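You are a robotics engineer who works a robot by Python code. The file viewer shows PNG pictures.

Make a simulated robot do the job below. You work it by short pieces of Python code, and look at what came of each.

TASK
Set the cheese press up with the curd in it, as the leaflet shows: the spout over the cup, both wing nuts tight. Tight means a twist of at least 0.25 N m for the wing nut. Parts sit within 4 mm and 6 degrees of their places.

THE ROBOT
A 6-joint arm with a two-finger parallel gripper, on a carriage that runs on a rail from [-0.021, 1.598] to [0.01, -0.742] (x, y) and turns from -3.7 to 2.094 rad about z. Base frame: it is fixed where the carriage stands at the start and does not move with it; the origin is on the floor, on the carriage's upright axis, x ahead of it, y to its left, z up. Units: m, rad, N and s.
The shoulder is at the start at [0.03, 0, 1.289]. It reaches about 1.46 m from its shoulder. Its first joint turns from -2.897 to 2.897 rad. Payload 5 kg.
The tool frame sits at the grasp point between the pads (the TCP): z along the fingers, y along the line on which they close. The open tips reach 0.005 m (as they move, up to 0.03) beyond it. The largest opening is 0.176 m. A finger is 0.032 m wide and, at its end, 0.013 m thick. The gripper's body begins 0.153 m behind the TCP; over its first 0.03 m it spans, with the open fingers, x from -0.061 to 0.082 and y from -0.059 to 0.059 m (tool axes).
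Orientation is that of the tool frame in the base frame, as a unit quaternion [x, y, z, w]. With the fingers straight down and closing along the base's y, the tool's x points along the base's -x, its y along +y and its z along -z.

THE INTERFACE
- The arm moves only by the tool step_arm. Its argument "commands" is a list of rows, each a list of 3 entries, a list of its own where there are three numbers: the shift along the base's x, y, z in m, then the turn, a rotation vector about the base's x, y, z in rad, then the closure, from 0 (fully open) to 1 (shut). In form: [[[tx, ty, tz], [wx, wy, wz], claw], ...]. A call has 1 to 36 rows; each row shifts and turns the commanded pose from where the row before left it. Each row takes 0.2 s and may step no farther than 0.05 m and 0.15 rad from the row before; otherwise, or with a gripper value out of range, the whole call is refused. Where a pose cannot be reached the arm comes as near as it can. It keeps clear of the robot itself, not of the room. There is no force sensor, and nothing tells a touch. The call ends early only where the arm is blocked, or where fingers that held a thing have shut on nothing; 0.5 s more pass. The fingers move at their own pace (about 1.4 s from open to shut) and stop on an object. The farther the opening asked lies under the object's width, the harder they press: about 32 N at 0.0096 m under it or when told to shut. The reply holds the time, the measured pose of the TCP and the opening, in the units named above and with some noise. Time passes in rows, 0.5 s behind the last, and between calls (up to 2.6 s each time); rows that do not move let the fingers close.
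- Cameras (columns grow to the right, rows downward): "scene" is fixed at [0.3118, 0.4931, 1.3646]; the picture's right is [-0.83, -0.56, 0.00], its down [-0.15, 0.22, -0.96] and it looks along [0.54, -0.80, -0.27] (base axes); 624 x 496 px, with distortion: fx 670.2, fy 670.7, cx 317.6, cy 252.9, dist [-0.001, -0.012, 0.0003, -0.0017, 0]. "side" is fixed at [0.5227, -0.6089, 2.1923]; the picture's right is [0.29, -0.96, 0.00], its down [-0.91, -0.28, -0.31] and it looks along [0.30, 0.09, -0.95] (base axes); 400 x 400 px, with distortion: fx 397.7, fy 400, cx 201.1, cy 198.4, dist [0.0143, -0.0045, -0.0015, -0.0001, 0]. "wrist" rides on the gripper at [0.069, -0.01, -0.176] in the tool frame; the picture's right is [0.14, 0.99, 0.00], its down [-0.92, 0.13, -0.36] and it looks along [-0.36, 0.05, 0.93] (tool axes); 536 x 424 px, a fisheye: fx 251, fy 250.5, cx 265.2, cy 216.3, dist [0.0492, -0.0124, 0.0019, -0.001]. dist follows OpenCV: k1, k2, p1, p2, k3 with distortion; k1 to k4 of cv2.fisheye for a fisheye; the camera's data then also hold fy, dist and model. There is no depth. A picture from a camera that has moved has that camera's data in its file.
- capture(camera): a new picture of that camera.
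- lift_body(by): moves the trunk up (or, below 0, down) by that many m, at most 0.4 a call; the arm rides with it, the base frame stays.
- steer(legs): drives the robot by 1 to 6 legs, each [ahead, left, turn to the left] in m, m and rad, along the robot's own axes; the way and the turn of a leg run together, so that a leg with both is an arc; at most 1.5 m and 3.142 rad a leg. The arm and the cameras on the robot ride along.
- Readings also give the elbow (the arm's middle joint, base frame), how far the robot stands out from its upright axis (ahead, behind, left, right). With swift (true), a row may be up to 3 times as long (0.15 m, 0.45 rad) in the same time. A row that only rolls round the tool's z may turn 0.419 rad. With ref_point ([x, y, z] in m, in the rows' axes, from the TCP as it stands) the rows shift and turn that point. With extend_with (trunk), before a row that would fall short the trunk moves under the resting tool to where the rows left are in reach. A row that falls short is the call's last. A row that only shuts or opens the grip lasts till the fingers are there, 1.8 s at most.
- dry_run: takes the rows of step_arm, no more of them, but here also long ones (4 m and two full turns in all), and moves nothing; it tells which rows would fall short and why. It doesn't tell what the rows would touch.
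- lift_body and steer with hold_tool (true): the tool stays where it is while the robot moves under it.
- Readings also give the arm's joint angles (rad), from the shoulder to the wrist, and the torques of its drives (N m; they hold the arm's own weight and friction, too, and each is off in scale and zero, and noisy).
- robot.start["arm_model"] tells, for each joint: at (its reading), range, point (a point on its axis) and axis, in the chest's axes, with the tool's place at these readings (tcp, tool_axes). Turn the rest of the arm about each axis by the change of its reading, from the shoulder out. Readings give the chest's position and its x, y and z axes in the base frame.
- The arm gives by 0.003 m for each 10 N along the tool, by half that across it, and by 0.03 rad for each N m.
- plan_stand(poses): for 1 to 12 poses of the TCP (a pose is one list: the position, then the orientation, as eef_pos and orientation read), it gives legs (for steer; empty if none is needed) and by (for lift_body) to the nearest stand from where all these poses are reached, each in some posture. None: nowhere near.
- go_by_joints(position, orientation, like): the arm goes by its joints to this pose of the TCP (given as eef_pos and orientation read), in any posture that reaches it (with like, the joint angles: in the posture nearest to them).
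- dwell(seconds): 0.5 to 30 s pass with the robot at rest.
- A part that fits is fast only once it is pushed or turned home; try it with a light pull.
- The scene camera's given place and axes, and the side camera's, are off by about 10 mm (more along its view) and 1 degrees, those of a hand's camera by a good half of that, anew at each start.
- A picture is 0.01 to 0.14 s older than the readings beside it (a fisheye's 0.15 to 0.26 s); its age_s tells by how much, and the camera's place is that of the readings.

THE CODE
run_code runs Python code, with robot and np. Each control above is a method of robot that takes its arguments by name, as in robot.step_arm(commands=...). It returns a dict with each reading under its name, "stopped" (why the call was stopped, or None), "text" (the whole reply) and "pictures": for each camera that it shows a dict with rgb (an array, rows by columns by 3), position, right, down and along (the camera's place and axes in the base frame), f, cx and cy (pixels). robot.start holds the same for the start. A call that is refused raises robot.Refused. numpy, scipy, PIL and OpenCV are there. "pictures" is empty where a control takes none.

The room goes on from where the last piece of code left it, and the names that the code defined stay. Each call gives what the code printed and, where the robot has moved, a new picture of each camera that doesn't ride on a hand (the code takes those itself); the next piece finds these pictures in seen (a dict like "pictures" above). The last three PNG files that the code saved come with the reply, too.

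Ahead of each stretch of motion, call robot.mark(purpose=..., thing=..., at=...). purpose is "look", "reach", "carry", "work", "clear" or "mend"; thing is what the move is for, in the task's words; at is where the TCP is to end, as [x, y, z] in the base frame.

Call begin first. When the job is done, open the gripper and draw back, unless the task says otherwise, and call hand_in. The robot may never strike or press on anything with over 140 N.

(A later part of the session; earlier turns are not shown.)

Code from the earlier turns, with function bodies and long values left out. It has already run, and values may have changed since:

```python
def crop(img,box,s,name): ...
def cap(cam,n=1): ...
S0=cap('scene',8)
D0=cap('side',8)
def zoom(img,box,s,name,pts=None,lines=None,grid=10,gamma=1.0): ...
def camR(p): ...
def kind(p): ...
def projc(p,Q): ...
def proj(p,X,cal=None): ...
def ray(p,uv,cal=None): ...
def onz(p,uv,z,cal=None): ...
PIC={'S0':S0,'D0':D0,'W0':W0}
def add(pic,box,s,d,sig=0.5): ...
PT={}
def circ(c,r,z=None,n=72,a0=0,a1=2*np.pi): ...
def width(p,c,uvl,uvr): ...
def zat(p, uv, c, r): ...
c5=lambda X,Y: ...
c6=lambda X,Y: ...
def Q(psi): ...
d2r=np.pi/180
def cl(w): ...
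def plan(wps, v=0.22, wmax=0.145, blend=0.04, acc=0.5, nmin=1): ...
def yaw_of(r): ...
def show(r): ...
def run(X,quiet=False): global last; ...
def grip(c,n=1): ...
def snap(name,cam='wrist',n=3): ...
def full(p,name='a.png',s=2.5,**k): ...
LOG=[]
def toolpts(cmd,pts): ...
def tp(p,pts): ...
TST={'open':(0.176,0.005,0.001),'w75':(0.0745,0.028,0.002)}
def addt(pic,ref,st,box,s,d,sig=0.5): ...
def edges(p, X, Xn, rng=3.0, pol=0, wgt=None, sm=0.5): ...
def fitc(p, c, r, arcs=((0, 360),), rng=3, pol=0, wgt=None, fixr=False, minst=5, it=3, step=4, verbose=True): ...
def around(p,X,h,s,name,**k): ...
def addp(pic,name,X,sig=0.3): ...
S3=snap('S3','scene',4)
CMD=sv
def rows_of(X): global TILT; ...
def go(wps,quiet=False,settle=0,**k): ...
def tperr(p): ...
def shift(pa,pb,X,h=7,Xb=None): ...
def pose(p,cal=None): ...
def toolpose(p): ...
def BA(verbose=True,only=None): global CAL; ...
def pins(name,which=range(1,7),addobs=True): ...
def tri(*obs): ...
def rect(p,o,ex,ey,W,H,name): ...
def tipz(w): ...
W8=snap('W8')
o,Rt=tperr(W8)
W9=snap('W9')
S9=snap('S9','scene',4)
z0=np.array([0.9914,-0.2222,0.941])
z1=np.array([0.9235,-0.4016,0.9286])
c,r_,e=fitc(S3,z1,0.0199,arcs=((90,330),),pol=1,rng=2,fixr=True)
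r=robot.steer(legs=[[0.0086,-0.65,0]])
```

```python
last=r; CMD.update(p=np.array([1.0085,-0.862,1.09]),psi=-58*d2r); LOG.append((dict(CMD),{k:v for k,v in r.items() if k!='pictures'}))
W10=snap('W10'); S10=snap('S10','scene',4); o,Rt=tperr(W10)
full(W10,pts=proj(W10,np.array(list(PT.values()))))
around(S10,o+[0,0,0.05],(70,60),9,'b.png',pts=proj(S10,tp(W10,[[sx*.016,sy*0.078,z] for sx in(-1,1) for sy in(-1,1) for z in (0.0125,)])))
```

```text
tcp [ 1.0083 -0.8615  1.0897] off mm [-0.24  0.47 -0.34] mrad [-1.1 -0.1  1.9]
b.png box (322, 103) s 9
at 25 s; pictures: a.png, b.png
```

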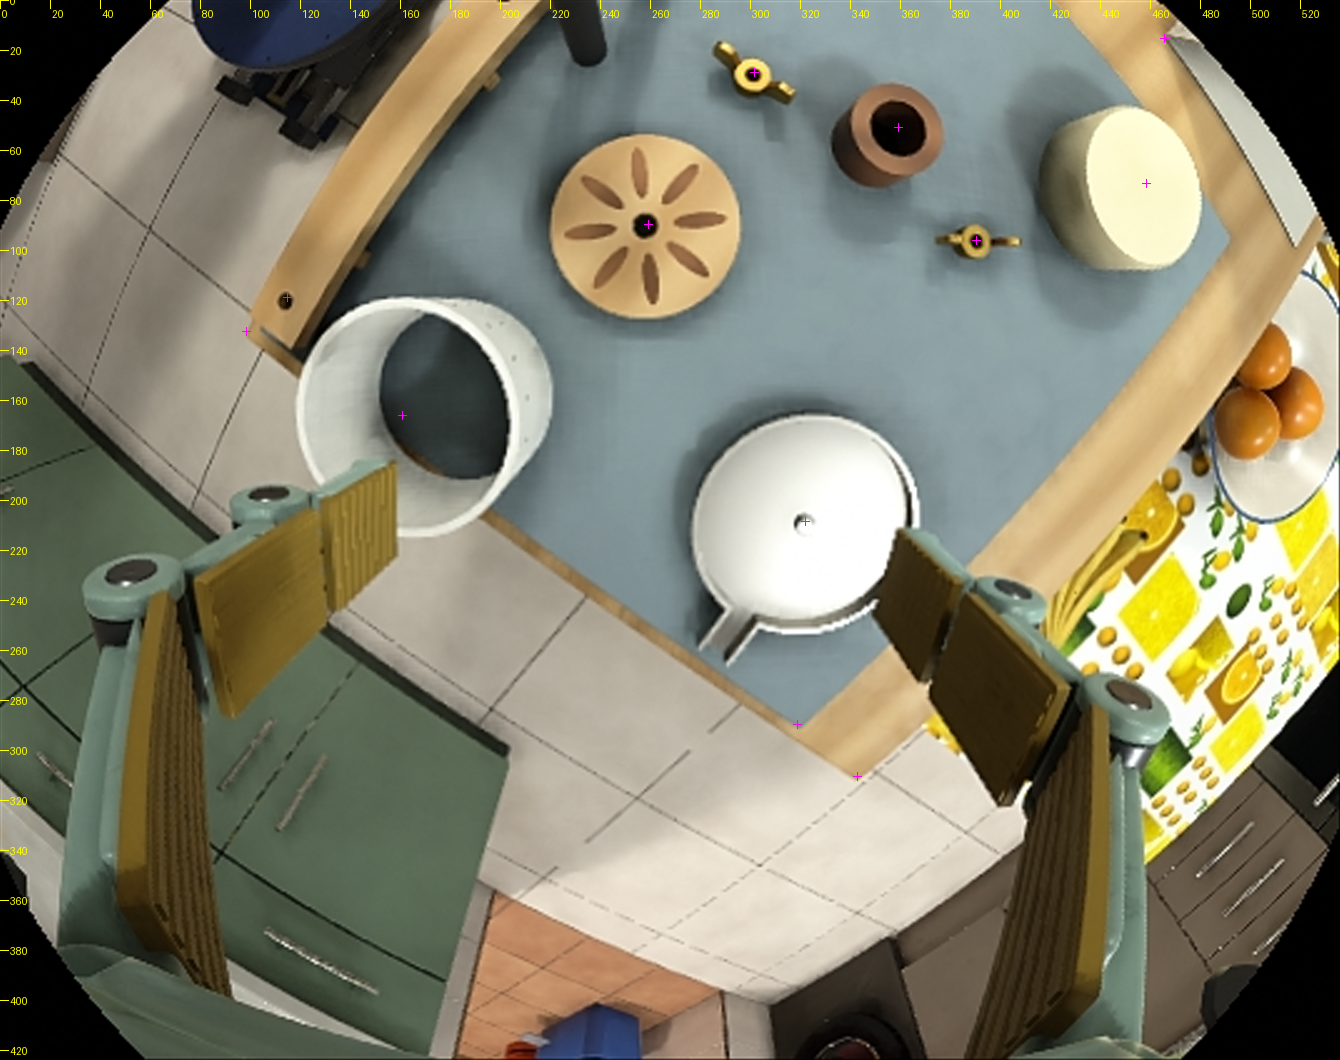

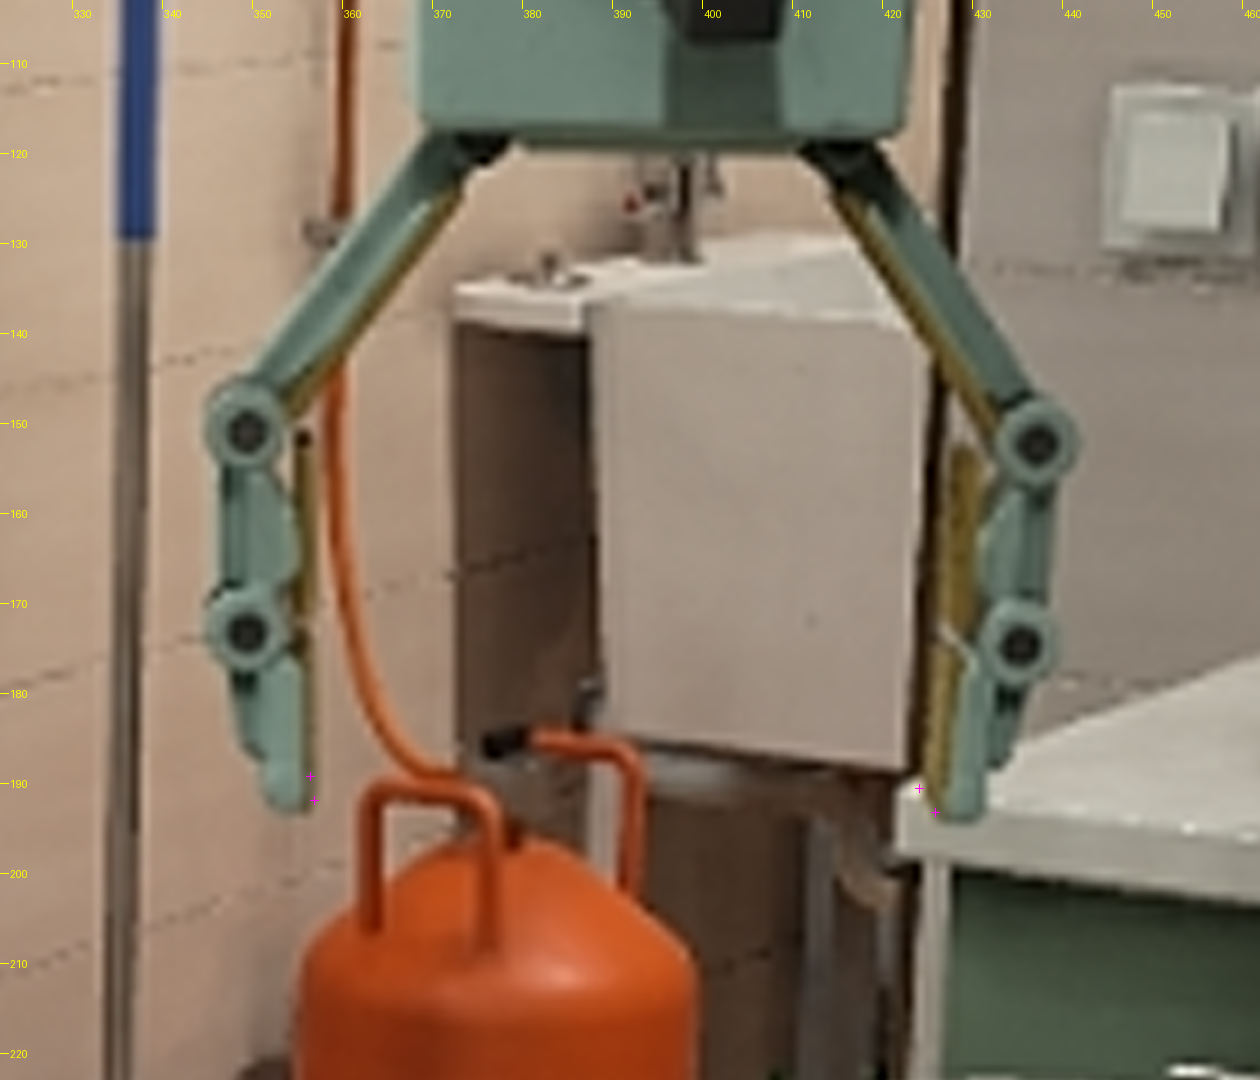

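```python
E=[]
def F(pic,name,r,add_=False,z=None,**k):
    c=PT[name].copy()
    if z is not None: c[2]=z
    print(pic,name,end=' '); c,r_,e=fitc(PIC[pic],c,r,**k); E.append(e)
    if add_: addp(pic,name,c,0.25)
    return c,r_
F('W10','disc',0.049,True,wgt=(-1,0,1)); F('W10','disc',0.006,pol=1,step=15)
F('W10','spacer',0.0145,True,pol=1); F('W10','spacer',0.024,wgt=(-1,0,1))
F('W10','curd',0.046,True,pol=-1)
F('W10','mould',0.055,True,pol=-1,arcs=((-45,230),)); F('W10','mould',0.0505,pol=1,arcs=((0,110),),fixr=True)
F('W10','nut1',0.004,True,pol=1,step=15,rng=2); F('W10','nut2',0.004,True,pol=1,step=15,rng=2); F('W10','h2',0.005,True,pol=1,step=15)
zoom(W10['rgb'],(260,150,380,280),9,'a.png',lines=[proj(W10,circ(PT['traypin'],0.066,0.9255))])
zoom(W10['rgb'],(100,0,420,230),4.5,'b.png',pts=np.concatenate(E))
zoom(S0['rgb'],(310,230,420,300),13,'c.png',lines=[proj(S0,circ(PT['traypin'],0.066,z)) for z in (0.9255,0.9085)]+[proj(S0,circ(PT['disc'],0.049,z)) for z in (0.9215,0.9085)])
BA(only=['disc','spacer','curd','mould','nut1','nut2','h1','h2','traypin','mat0','knob'])
```

```text
W10 disc circle [ 0.9332 -0.7765  0.0487] z 0.9211 n 90 / 90 med px 0.01
W10 disc circle [ 0.9334 -0.7766  0.0064] z 0.9211 n 24 / 24 med px 0.09
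W10 spacer circle [ 0.9939 -0.657   0.0146] z 0.9484 n 90 / 90 med px 0.09
W10 spacer circle [ 0.9938 -0.6572  0.024 ] z 0.9484 n 90 / 90 med px 0.1
W10 curd circle [ 1.1112 -0.5636  0.0443] z 0.9569 n 87 / 90 med px 0.1
W10 mould circle [ 0.9086 -0.913   0.0546] z 0.9932 n 68 / 69 med px 0.1
W10 mould circle [ 0.9083 -0.9132  0.0505] z 0.9932 n 28 / 28 med px 0.1
W10 nut1 circle [ 1.0689 -0.6583  0.004 ] z 0.9227 n 24 / 24 med px 0.1
W10 nut2 circle [ 0.9219 -0.6776  0.004 ] z 0.9228 n 24 / 24 med px 0.02
W10 h2 circle [ 0.7988 -0.9237  0.0047] z 0.9358 n 24 / 24 med px 0.07
{'scene': array([ 0.0004, -0.0058,  0.0027, -0.0145,  0.0057, -0.0145]), 'side': array([ 0.0031,  0.0025, -0.0151, -0.0028,  0.007 ,  0.0044]), 'wrist': array([ 0.0065, -0.0023,  0.01  ,  0.0068,  0.0015,  0.0008])} [0.0003 0.0003 0.0007 0.0011 0.0011 0.001 ]
tool ['open', 'w75', 'w38', 'w156'] [0.0159 0.1764 0.0042 0.0742 0.0294 0.0385 0.03   0.156  0.0122] [-0.5  0.3 -0.2 -0.2 -1.   0.2 -0.8 -0.3  0.6 -0.3 -0.4 -0.7  1.  -0.2 -0.1 -0.3  0.1 -0.4 -1.3 -0.7 -0.3  0.3 -0.1 -0.   0.2 -0.1 -1.6  0.2 -2.1 -0.6  0.4 -2.1  0.1  1.9]
W0 [-0.1  0.1 -0.1  0.2  0.2  0.1] 
W1 [ 0.1  0.2 -0.3 -0.5 -0.5  0.6] [ 0.7  0.7 -0.5]
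W2 [ 0.7 -0.9 -0.1 -0.3  0.8 -0.8] [ 0.7 -0.1 -0.5]
W3 [ 0.2  2.5 -0.4 -5.6  0.7 -0.4] [ -38.1 -101.7   46.9]
W4 [-1.7 -0.6  1.   0.5 -0.3  0.7] [-1.7 -1.4 -0.1]
W7 [ 0.5 -0.5  1.2  0.2 -0.1  0. ] [-1.2 -1.2  0.7]
W9 [-0.2  0.4  0.6  0.5 -0.3 -0.4] [-0.5 -0.3 -0.4]
W8 [ 0.1  0.2 -1.7 -0.  -0.1 -0.1] [-1.1 -1.  -0.5]
W10 [ 0.2  0.6 -0.8  0.1 -0.1  0. ] [-0.   1.1 -1.2]
disc [ 0.9338 -0.7759  0.9214] [0.6 0.7 1.1] []
spacer [ 0.9939 -0.657   0.9488] [0.6 0.6 0.9] []
curd [ 1.1107 -0.5641  0.957 ] [0.7 0.7 1.1] []
mould [ 0.9088 -0.9122  0.9928] [0.7 0.9 1.3] [('S0', (0.1, 0.6)), ('W1', (-0.2, 0.6))]
nut1 [ 1.0689 -0.6581  0.9228] [0.7 0.7 1. ] []
nut2 [ 0.9222 -0.6772  0.9225] [0.6 0.7 1. ] [('W3', (0.4, 0.7))]
h1 [ 0.7963 -0.7221  0.9358] [0.8 1.  1.2] []
h2 [ 0.7993 -0.9228  0.9358] [0.8 0.9 1.1] []
traypin [ 1.1078 -0.8426  0.9175] [1.3 1.8 1.4] [('W3', (-0.5, 0.5))]
mat0 [ 0.7727 -0.488   0.9066] [0.5 0.6 1.1] [('W0', (0.5, -0.1)), ('W3', (-1.6, -0.2))]
knob [ 0.8922 -0.5299  0.9453] [0.5 0.7 1.2] [('W0', (0.3, 1.3)), ('W2', (-0.5, -0.1)), ('W3', (-0.6, 0.6))]
at 25 s; pictures: a.png, b.png, c.png
```

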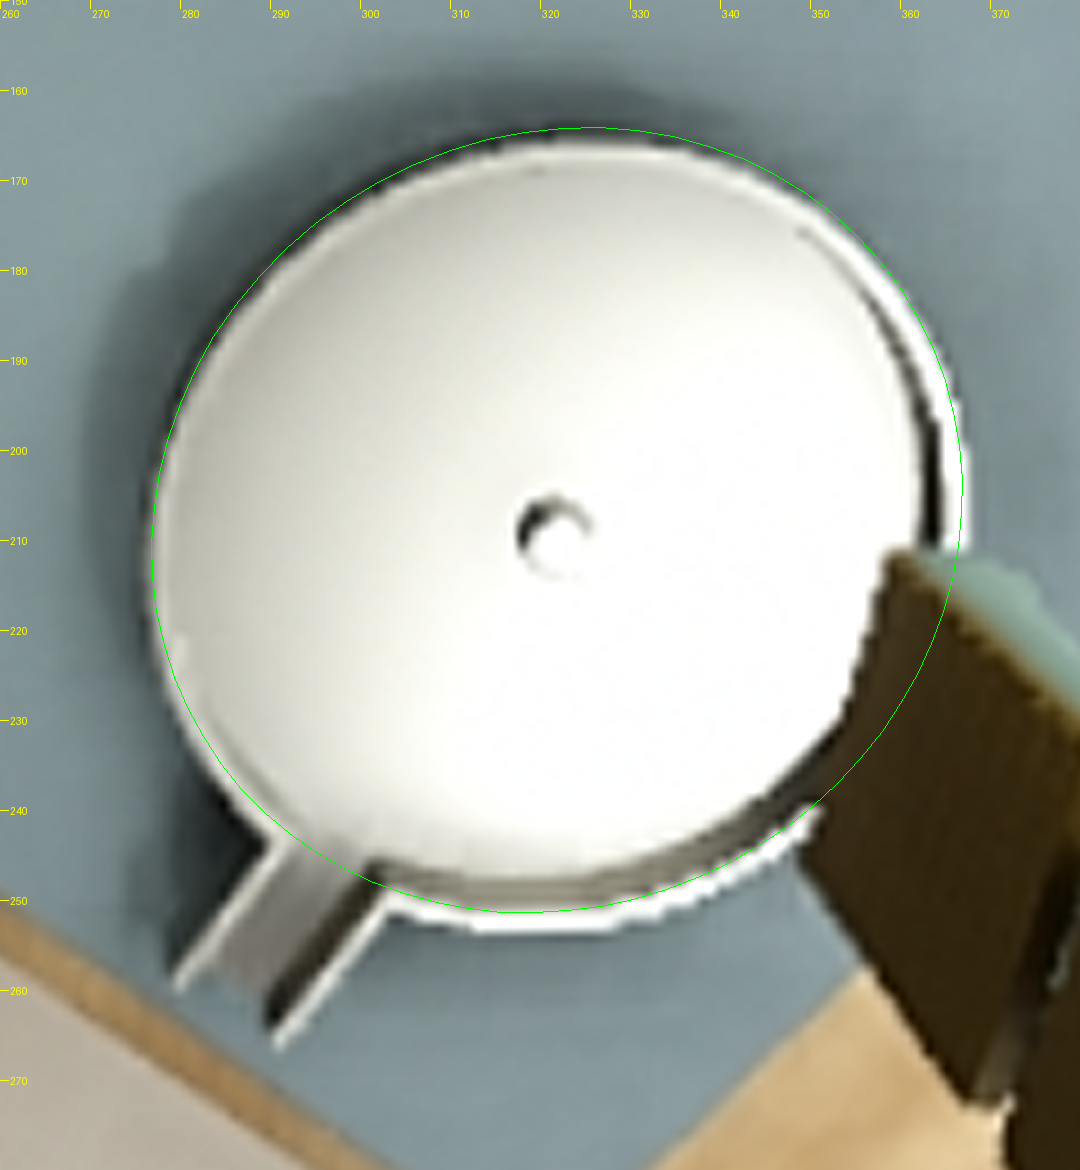

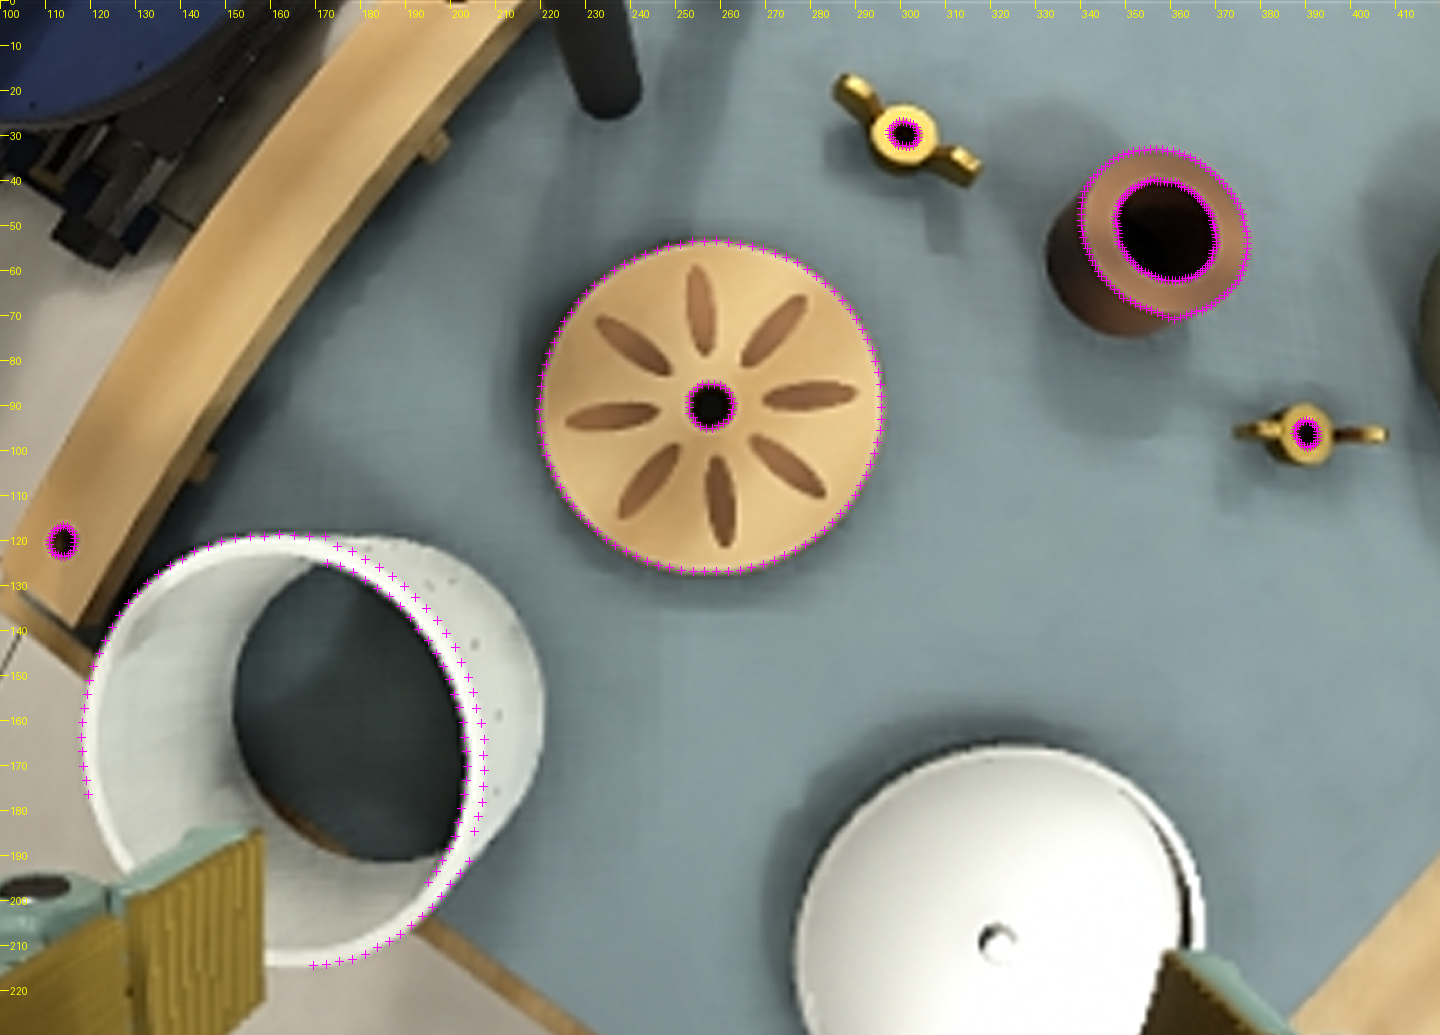

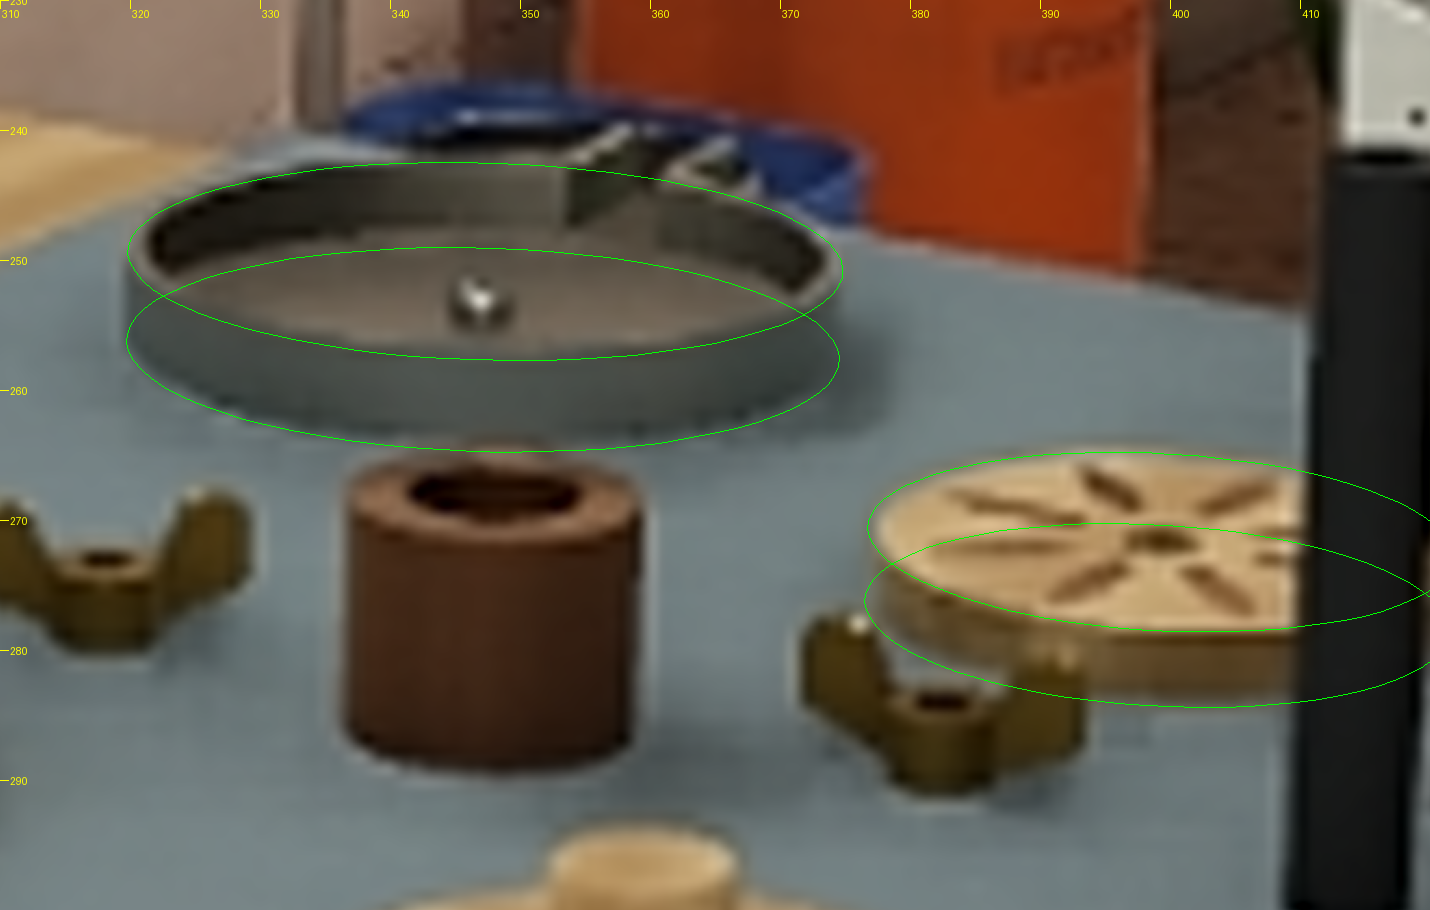

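```python
zt=0.9262
c,r_,e=fitc(W10,np.array([1.1085,-0.8435,zt]),0.0665,pol=-1,arcs=((-65,-5),(45,265)))
L=[onz(W10,(260+X/9,150+Y/9),zt) for X,Y in [(283,838),(176,990),(388,905),(276,1048)]]
ang=lambda v:np.degrees(np.arctan2(v[1],v[0]))
print(ang(L[1]-L[0]),ang(L[3]-L[2]),ang((L[1]+L[3])/2-c),np.linalg.norm((L[1]+L[3])/2-c),np.linalg.norm(L[1]-L[3]))
PC=np.mean([PT[f'p{i}t'] for i in range(1,7)],0); print(PC,(PT['rodA_t']+PT['rodB_t'])/2,ang(PT['rodA_t']-PT['rodB_t'])-90,np.linalg.norm(PT['rodA_t']-PT['rodB_t']),np.linalg.norm(PT['h1']-PT['h2']))
print([(round(ang(PT[f'p{i}t']-PC)+16.15,1),np.linalg.norm(PT[f'p{i}t']-PC).round(4)) for i in range(1,7)])
tray0=c.copy(); sp0=ang((L[1]+L[3])/2-c)
go([((c[0],c[1],1.03),sp0+22.5),((c[0],c[1],0.965),)],v=0.18,acc=0.35,blend=0.05)
W11=snap('W11'); o,Rt=tperr(W11)
full(W11,pts=proj(W11,np.array(list(PT.values()))),lines=[proj(W11,circ(c,r_))])
```

```text
circle [ 1.1095 -0.8428  0.0666] z 0.9262 n 70 / 70 med px 0.1
-80.24851960897543 -82.09039401041403 -82.05441888321506 0.09774367910966224 0.02107565334100542
[ 0.89341689 -0.19399537  0.95620328] [ 0.89340059 -0.19371409  1.10516044] -16.139786270947184 0.2007580938485759 0.20067077362502858
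[(np.float64(45.1), np.float64(0.071)), (np.float64(90.1), np.float64(0.0709)), (np.float64(135.1), np.float64(0.0708)), (np.float64(-135.0), np.float64(0.0708)), (np.float64(-90.0), np.float64(0.071)), (np.float64(-45.0), np.float64(0.071))]
t 27.2 cmd [ 1.1095 -0.8428  0.965 ] -59.6 err mm [-2.   1.4  1.2] mrad [-1.7  1.   5.6] w 0.1566 q [0.182, 1.278, 0.0, 0.679, 0.0, 1.187, 0.855] tau [-1.3, -87.08, 1.66, -19.07, -0.01, 0.03, -0.07] chest [0.0072, -0.646, 1.2886] 
tcp [ 1.108  -0.8413  0.9672] off mm [-1.49  1.5   2.24] mrad [-0.7  0.   3.9]
at 27 s; pictures: scene, side, a.png
```

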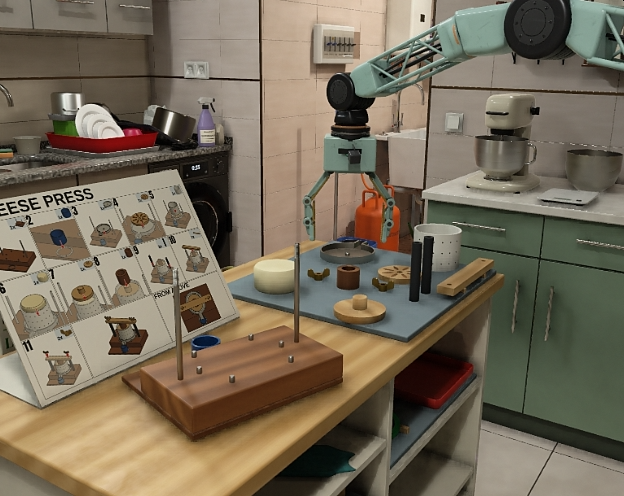

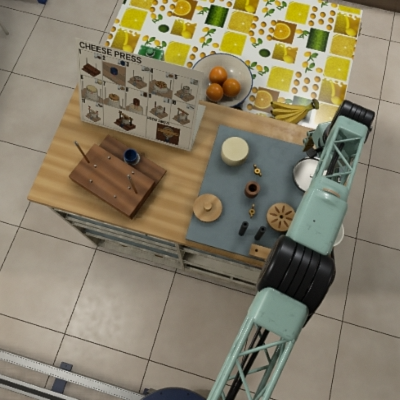

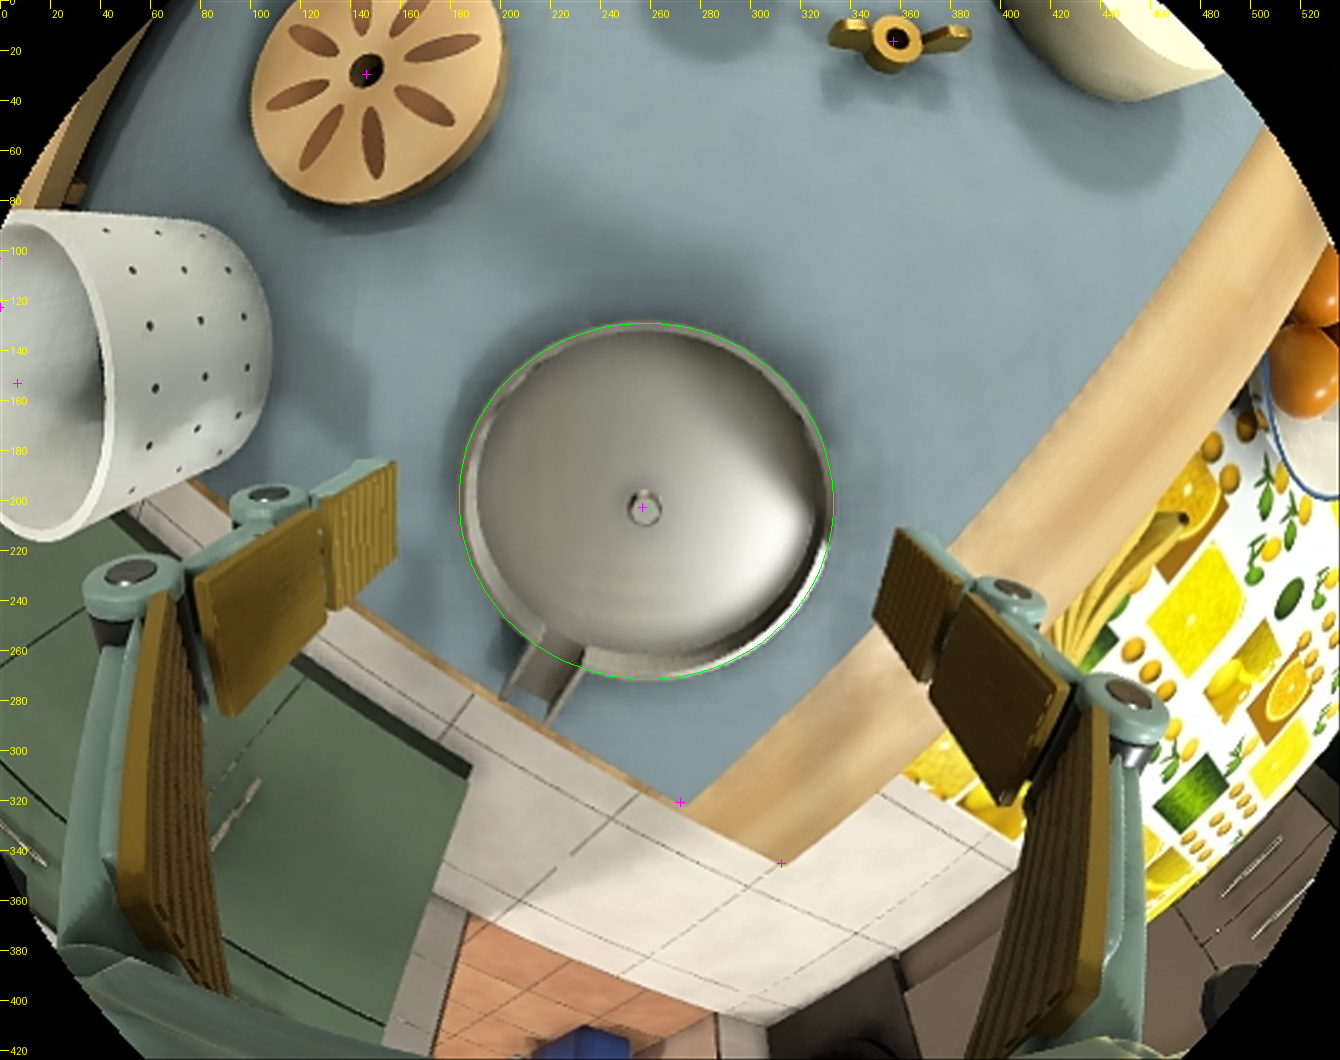

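```python
E=[]
F('W11','disc',0.0064,True,pol=1,step=10); F('W11','nut1',0.004,True,pol=1,step=15)
addp('W10','tray',tray0,0.2)
c,r_,e=fitc(W11,tray0,0.0666,wgt=(-3,0,3),arcs=((-65,265),)); E.append(e); addp('W11','tray',c,0.2)
c_,_,e=fitc(D0,tray0,0.0666,pol=-1,arcs=((-65,265),),rng=2); addp('D0','tray',c_,0.2)
add('S0',(310,230),13,dict(tray=(484,258)),0.4)
BA(only=['tray','disc','nut1'])
o,Rt=tperr(W11); c,r_,e=fitc(W11,PT['tray'],0.0666,wgt=(-3,0,3),arcs=((-65,265),)); print(c-o)
around(W11,c,95,6,'a.png',pts=e)
```

```text
W11 disc circle [ 0.9324 -0.775   0.0067] z 0.9214 n 36 / 36 med px 0.1
W11 nut1 circle [ 1.0691 -0.6561  0.0042] z 0.9228 n 24 / 24 med px 0.02
circle [ 1.1091 -0.8428  0.0672] z 0.9262 n 83 / 83 med px 0.11
circle [ 1.1094 -0.843   0.0671] z 0.9262 n 83 / 83 med px 0.1
{'scene': array([ 0.0008, -0.0048,  0.0029, -0.0134,  0.0054, -0.0143]), 'side': array([ 0.003 ,  0.0026, -0.0145, -0.0026,  0.007 ,  0.0042]), 'wrist': array([ 0.0066, -0.0024,  0.0101,  0.0064,  0.0012,  0.0005])} [0.0003 0.0003 0.0007 0.0011 0.001  0.0009]
tool ['open', 'w75', 'w38', 'w156'] [0.0159 0.1764 0.0042 0.0742 0.0293 0.0385 0.03   0.156  0.0122] [-0.5  0.3 -0.2 -0.2 -1.   0.3 -0.8 -0.2  0.6 -0.3 -0.4 -0.7  1.1 -0.2 -0.1 -0.3  0.1 -0.4 -1.3 -0.8 -0.3  0.3 -0.1 -0.   0.1 -0.1 -1.5  0.2 -2.1 -0.6  0.4 -2.1  0.   1.8]
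W0 [ 0.   0.2 -0.1  0.2  0.2  0.1] 
W1 [ 0.1  0.2 -0.2 -0.5 -0.5  0.7] [ 0.7  0.8 -0.4]
W2 [ 0.7 -0.9  0.1 -0.3  0.7 -0.8] [ 0.7 -0.1 -0.3]
W3 [ 0.2  2.5 -0.2 -5.5  0.8 -0.4] [ -38.1 -101.7   47.1]
W4 [-1.7 -0.6  1.2  0.4 -0.3  0.7] [-1.6 -1.4  0.1]
W7 [ 0.4 -0.6  1.3  0.2 -0.1  0. ] [-1.2 -1.2  0.9]
W9 [-0.3  0.4  0.7  0.6 -0.3 -0.5] [-0.5 -0.3 -0.3]
W8 [ 0.1  0.2 -1.5 -0.  -0.1 -0.1] [-1.1 -1.  -0.4]
W10 [ 0.1  0.9 -0.5  0.4 -0.1 -0.4] [-0.2  1.5 -0.8]
W11 [ 0.1 -0.3 -1.1 -0.2 -0.1  0.5] [-1.4  1.1  1.2]
tray [ 1.1088 -0.8425  0.9272] [0.7 0.7 1.4] []
disc [ 0.9337 -0.7756  0.922 ] [0.5 0.6 1. ] []
nut1 [ 1.069  -0.6577  0.9233] [0.5 0.6 1. ] []
tcp [ 1.1081 -0.8416  0.9662] off mm [-1.37  1.14  1.19] mrad [-0.9 -0.   4.4]
circle [ 1.1088 -0.8426  0.0665] z 0.9272 n 83 / 83 med px 0.12
[ 0.00073441 -0.00093957 -0.03899216]
a.png box (162, 112) s 6
at 27 s; pictures: a.png
```

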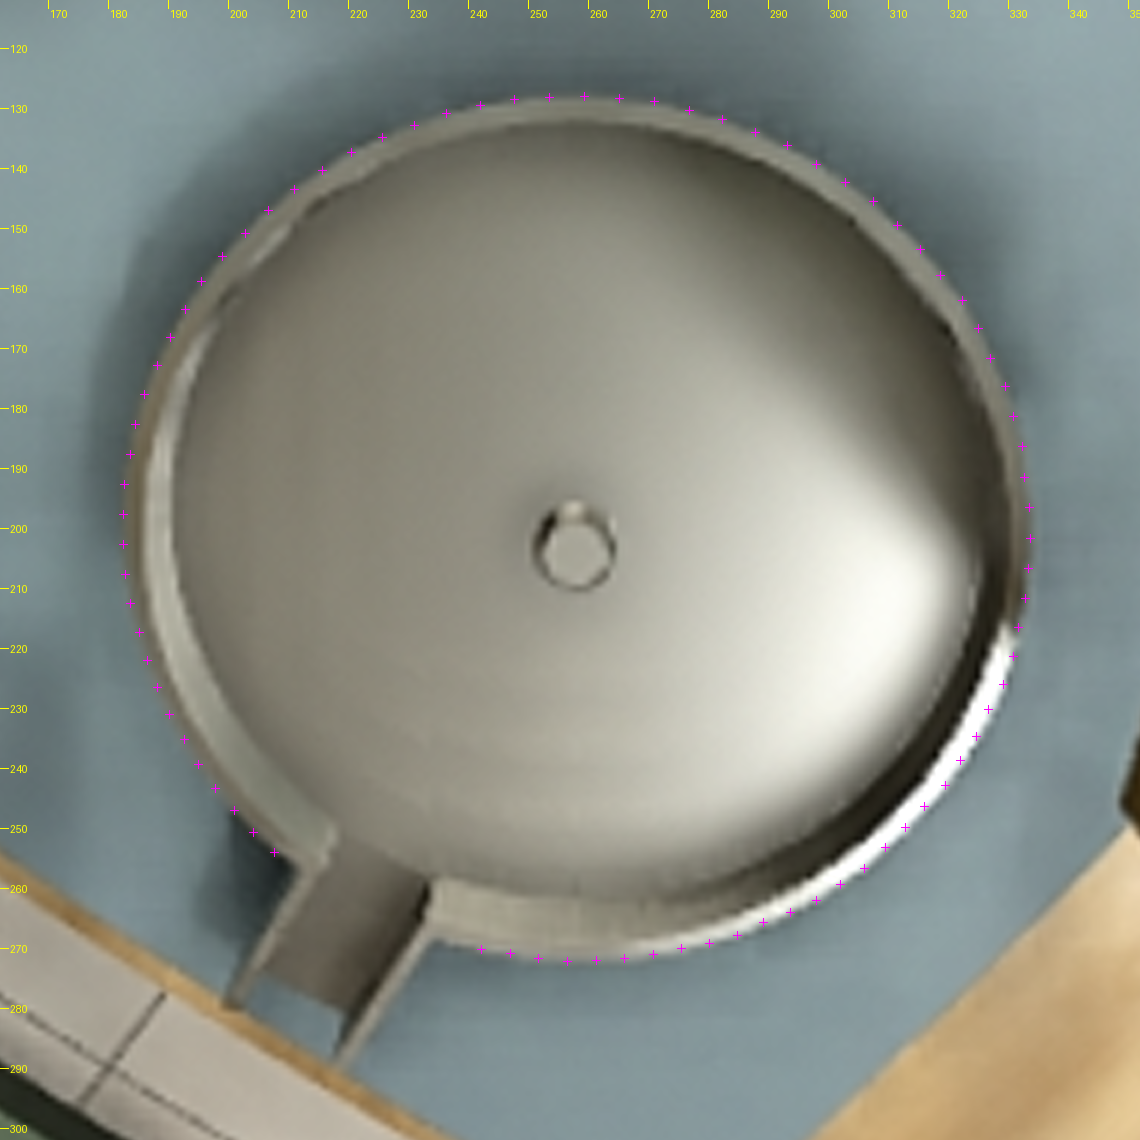

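```python
OFF=np.array([-0.0014,0.0011,0.0008])
go([(np.array([1.1088,-0.8426,0.9335])-OFF,None,cl(0.15))],v=0.1,acc=0.3)
grip(1.0)
W12=snap('W12'); S12=snap('S12','scene',3); o,Rt=tperr(W12)
c,r_,e=fitc(W12,o-[0,0,0.0063],0.0666,wgt=(-3,0,3),arcs=((-65,0),(60,170))); print(Rt.T@(c-o))
around(W12,c,125,5,'a.png',pts=e)
w=last['grip_width']
around(S12,c,(50,30),13,'b.png',pts=proj(S12,tp(W12,[[sx*.016,sy*w/2,tipz(w)] for sx in(-1,1) for sy in(-1,1)])))
```

```text
t 28.3 cmd [ 1.1102 -0.8437  0.9327] -59.6 err mm [-0.3  1.7  0. ] mrad [-1.7  1.   5.6] w 0.1511 q [0.182, 1.312, 0.0, 0.665, 0.0, 1.164, 0.855] tau [-0.81, -89.26, 1.48, -19.41, -0.07, 0.1, -0.04] chest [0.0074, -0.6461, 1.2886] 
t 29.5 cmd [ 1.1102 -0.8437  0.9327] -59.6 err mm [-0.6  0.   1.4] mrad [0.  0.  5.6] w 0.1315 q [0.183, 1.311, 0.0, 0.667, 0.0, 1.162, 0.853] tau [-1.5, -85.38, 1.58, -17.1, -0.1, -0.05, -0.22] chest [0.0071, -0.646, 1.2886] 
tcp [ 1.1096 -0.8423  0.9338] off mm [-0.6   1.38  1.09] mrad [-0.3  0.5  5.5]
circle [ 1.1089 -0.841   0.0662] z 0.9275 n 45 / 45 med px 0.11
[0.00147438 0.00005601 0.0063    ]
a.png box (131, 92) s 5
b.png box (296, 219) s 13
at 30 s; pictures: scene, side, a.png, b.png
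```

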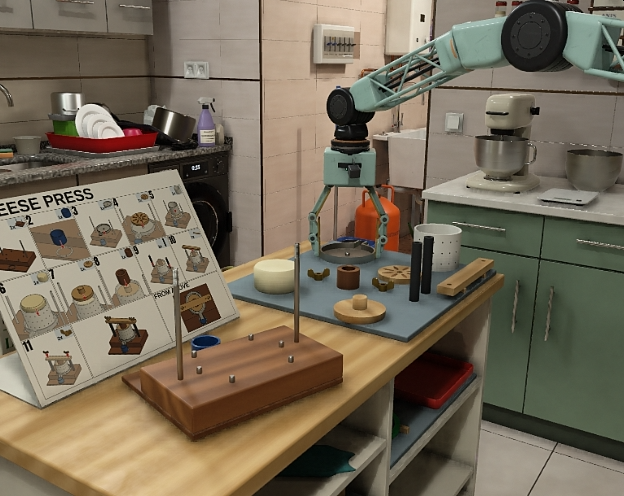

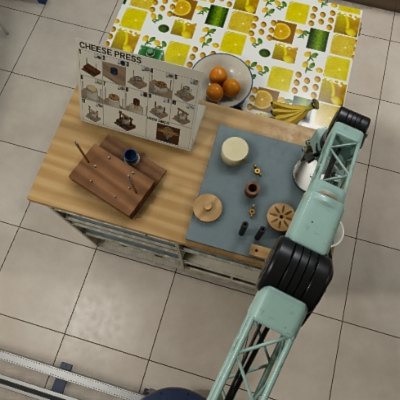

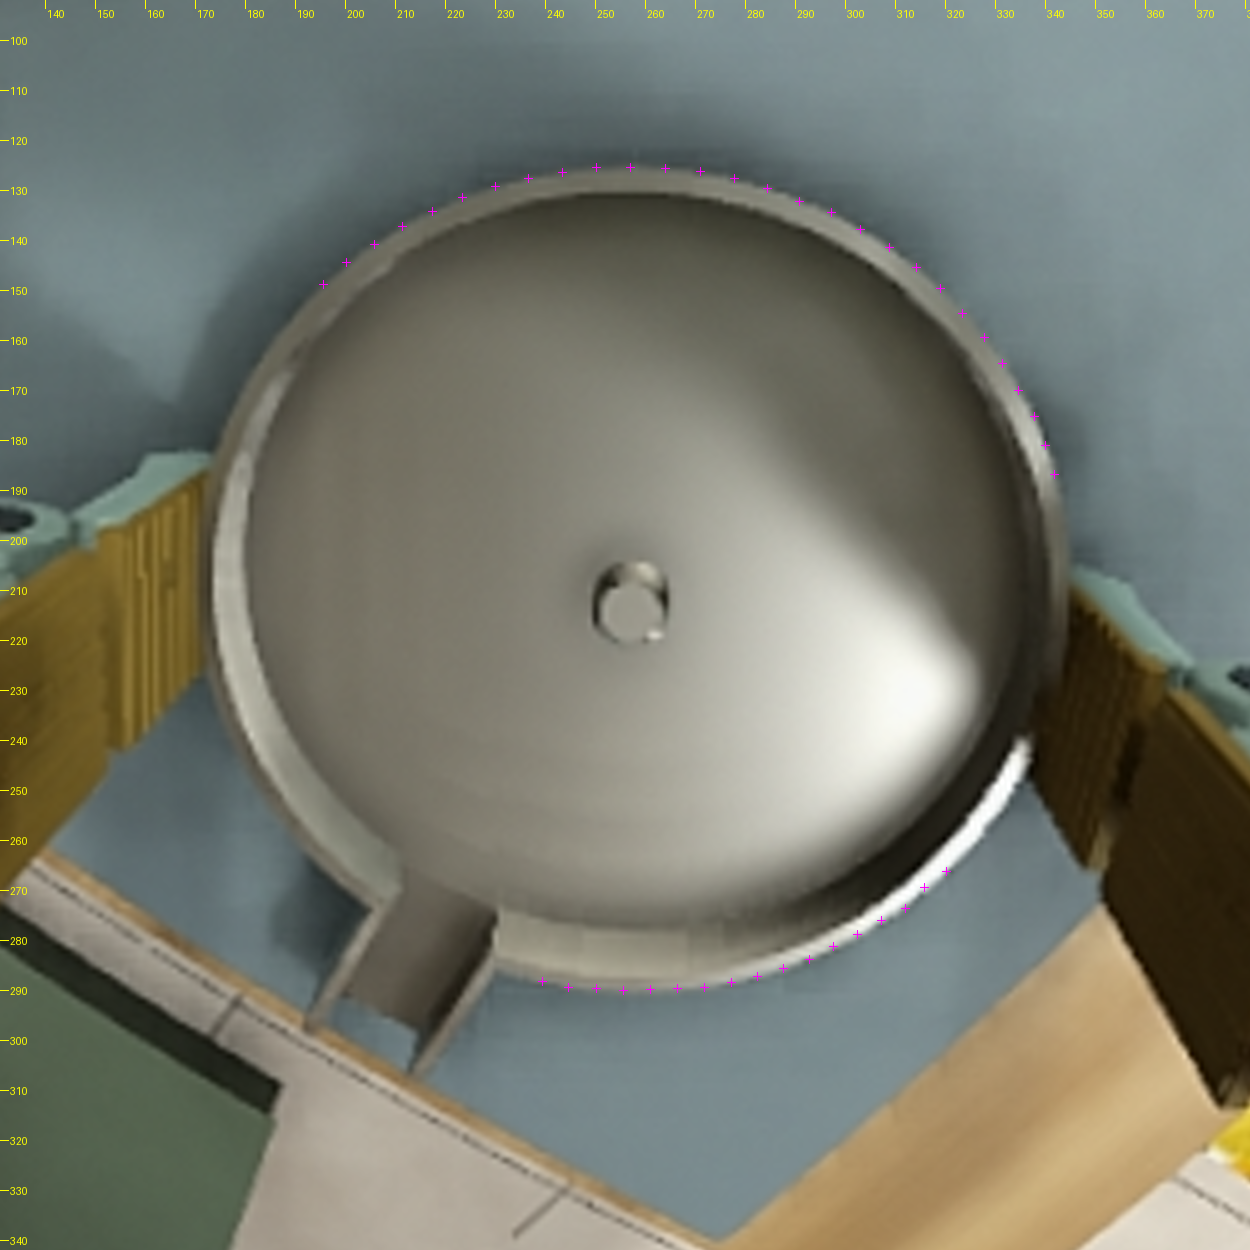

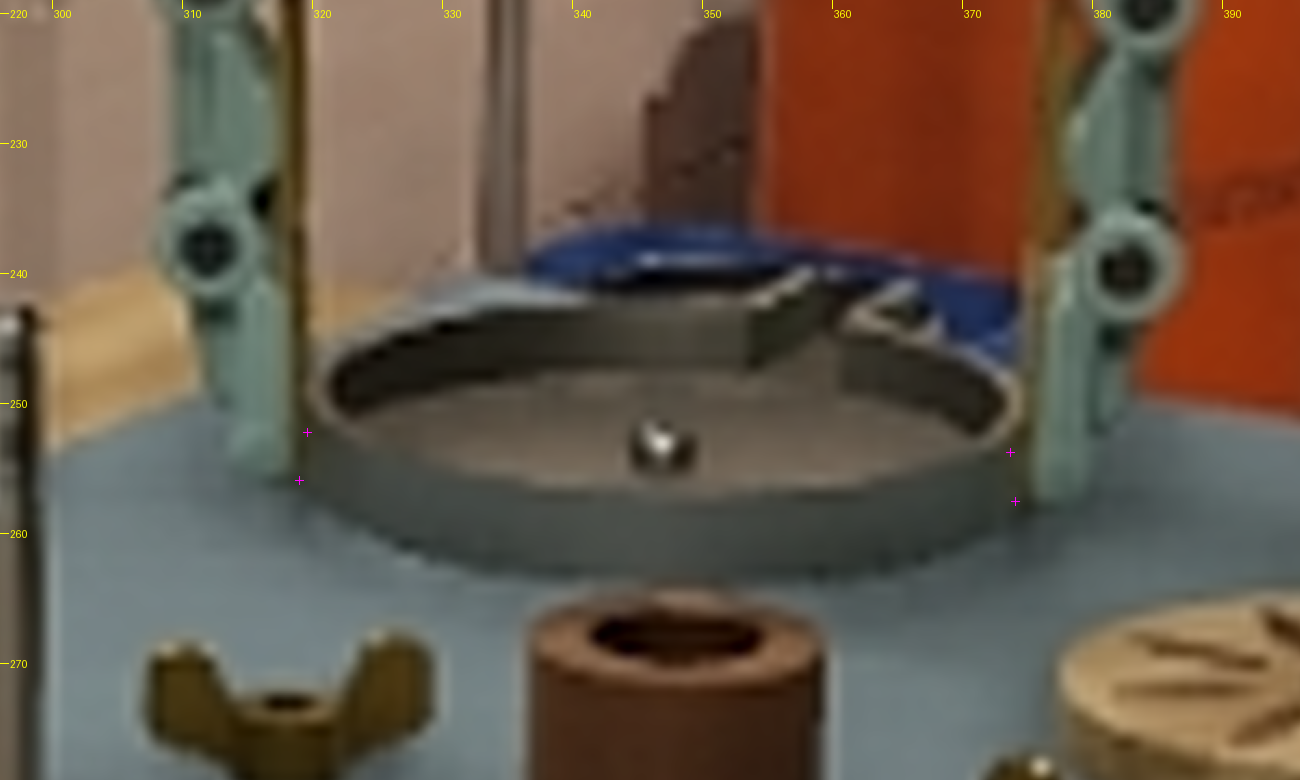

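```python
L=[onz(W12,(131+X/5,92+Y/5),c[2]) for X,Y in [(308,1030),(412,1075)]]
sp=ang((L[0]+L[1])/2-c); psiT=CMD['psi']/d2r+(-16.15-sp); print(sp,psiT)
tin=Rt.T@(c-o)
tgt=np.array([0.8934,-0.1939,0])-Q(psiT*d2r).apply(tin*[1,1,0]); print(tgt)
robot.mark(purpose='carry',thing='drip tray with the spout',at=[float(tgt[0]),float(tgt[1]),0.971])
OFF=np.array([-0.0005,0.001,0.0005])
go([(CMD['p']*[1,1,0]+[0,0,1.01],),((0.95,-0.5,1.16),psiT-15),(tgt+[0,0,1.16]-OFF,psiT),(tgt+[0,0,0.99]-OFF,)],v=0.17,acc=0.25,blend=[0.04,0.08,0.024],settle=1)
W13=snap('W13'); o,Rt=tperr(W13)
full(W13,pts=proj(W13,np.array(list(PT.values()))),lines=[proj(W13,circ(o+Rt@tin,0.0662))])
```

```text
-82.56475641959548 6.86033753638042
[ 0.89487051 -0.19377949  0.        ]
t 36.4 cmd [ 0.8954 -0.1948  0.9895] 6.9 err mm [-1.3  0.6 -1.6] mrad [-2.1  1.9  0.4] w 0.1315 q [-0.485, 1.028, 0.0, 1.236, 0.0, 0.883, 0.368] tau [-1.35, -81.2, 1.32, -17.29, -0.05, 0.16, -0.01] chest [0.0073, -0.646, 1.2886] 
tcp [ 0.8949 -0.193   0.9893] off mm [-0.51  1.82 -0.24] mrad [-0.1  2.  -0.1]
at 36 s; pictures: scene, side, a.png
```

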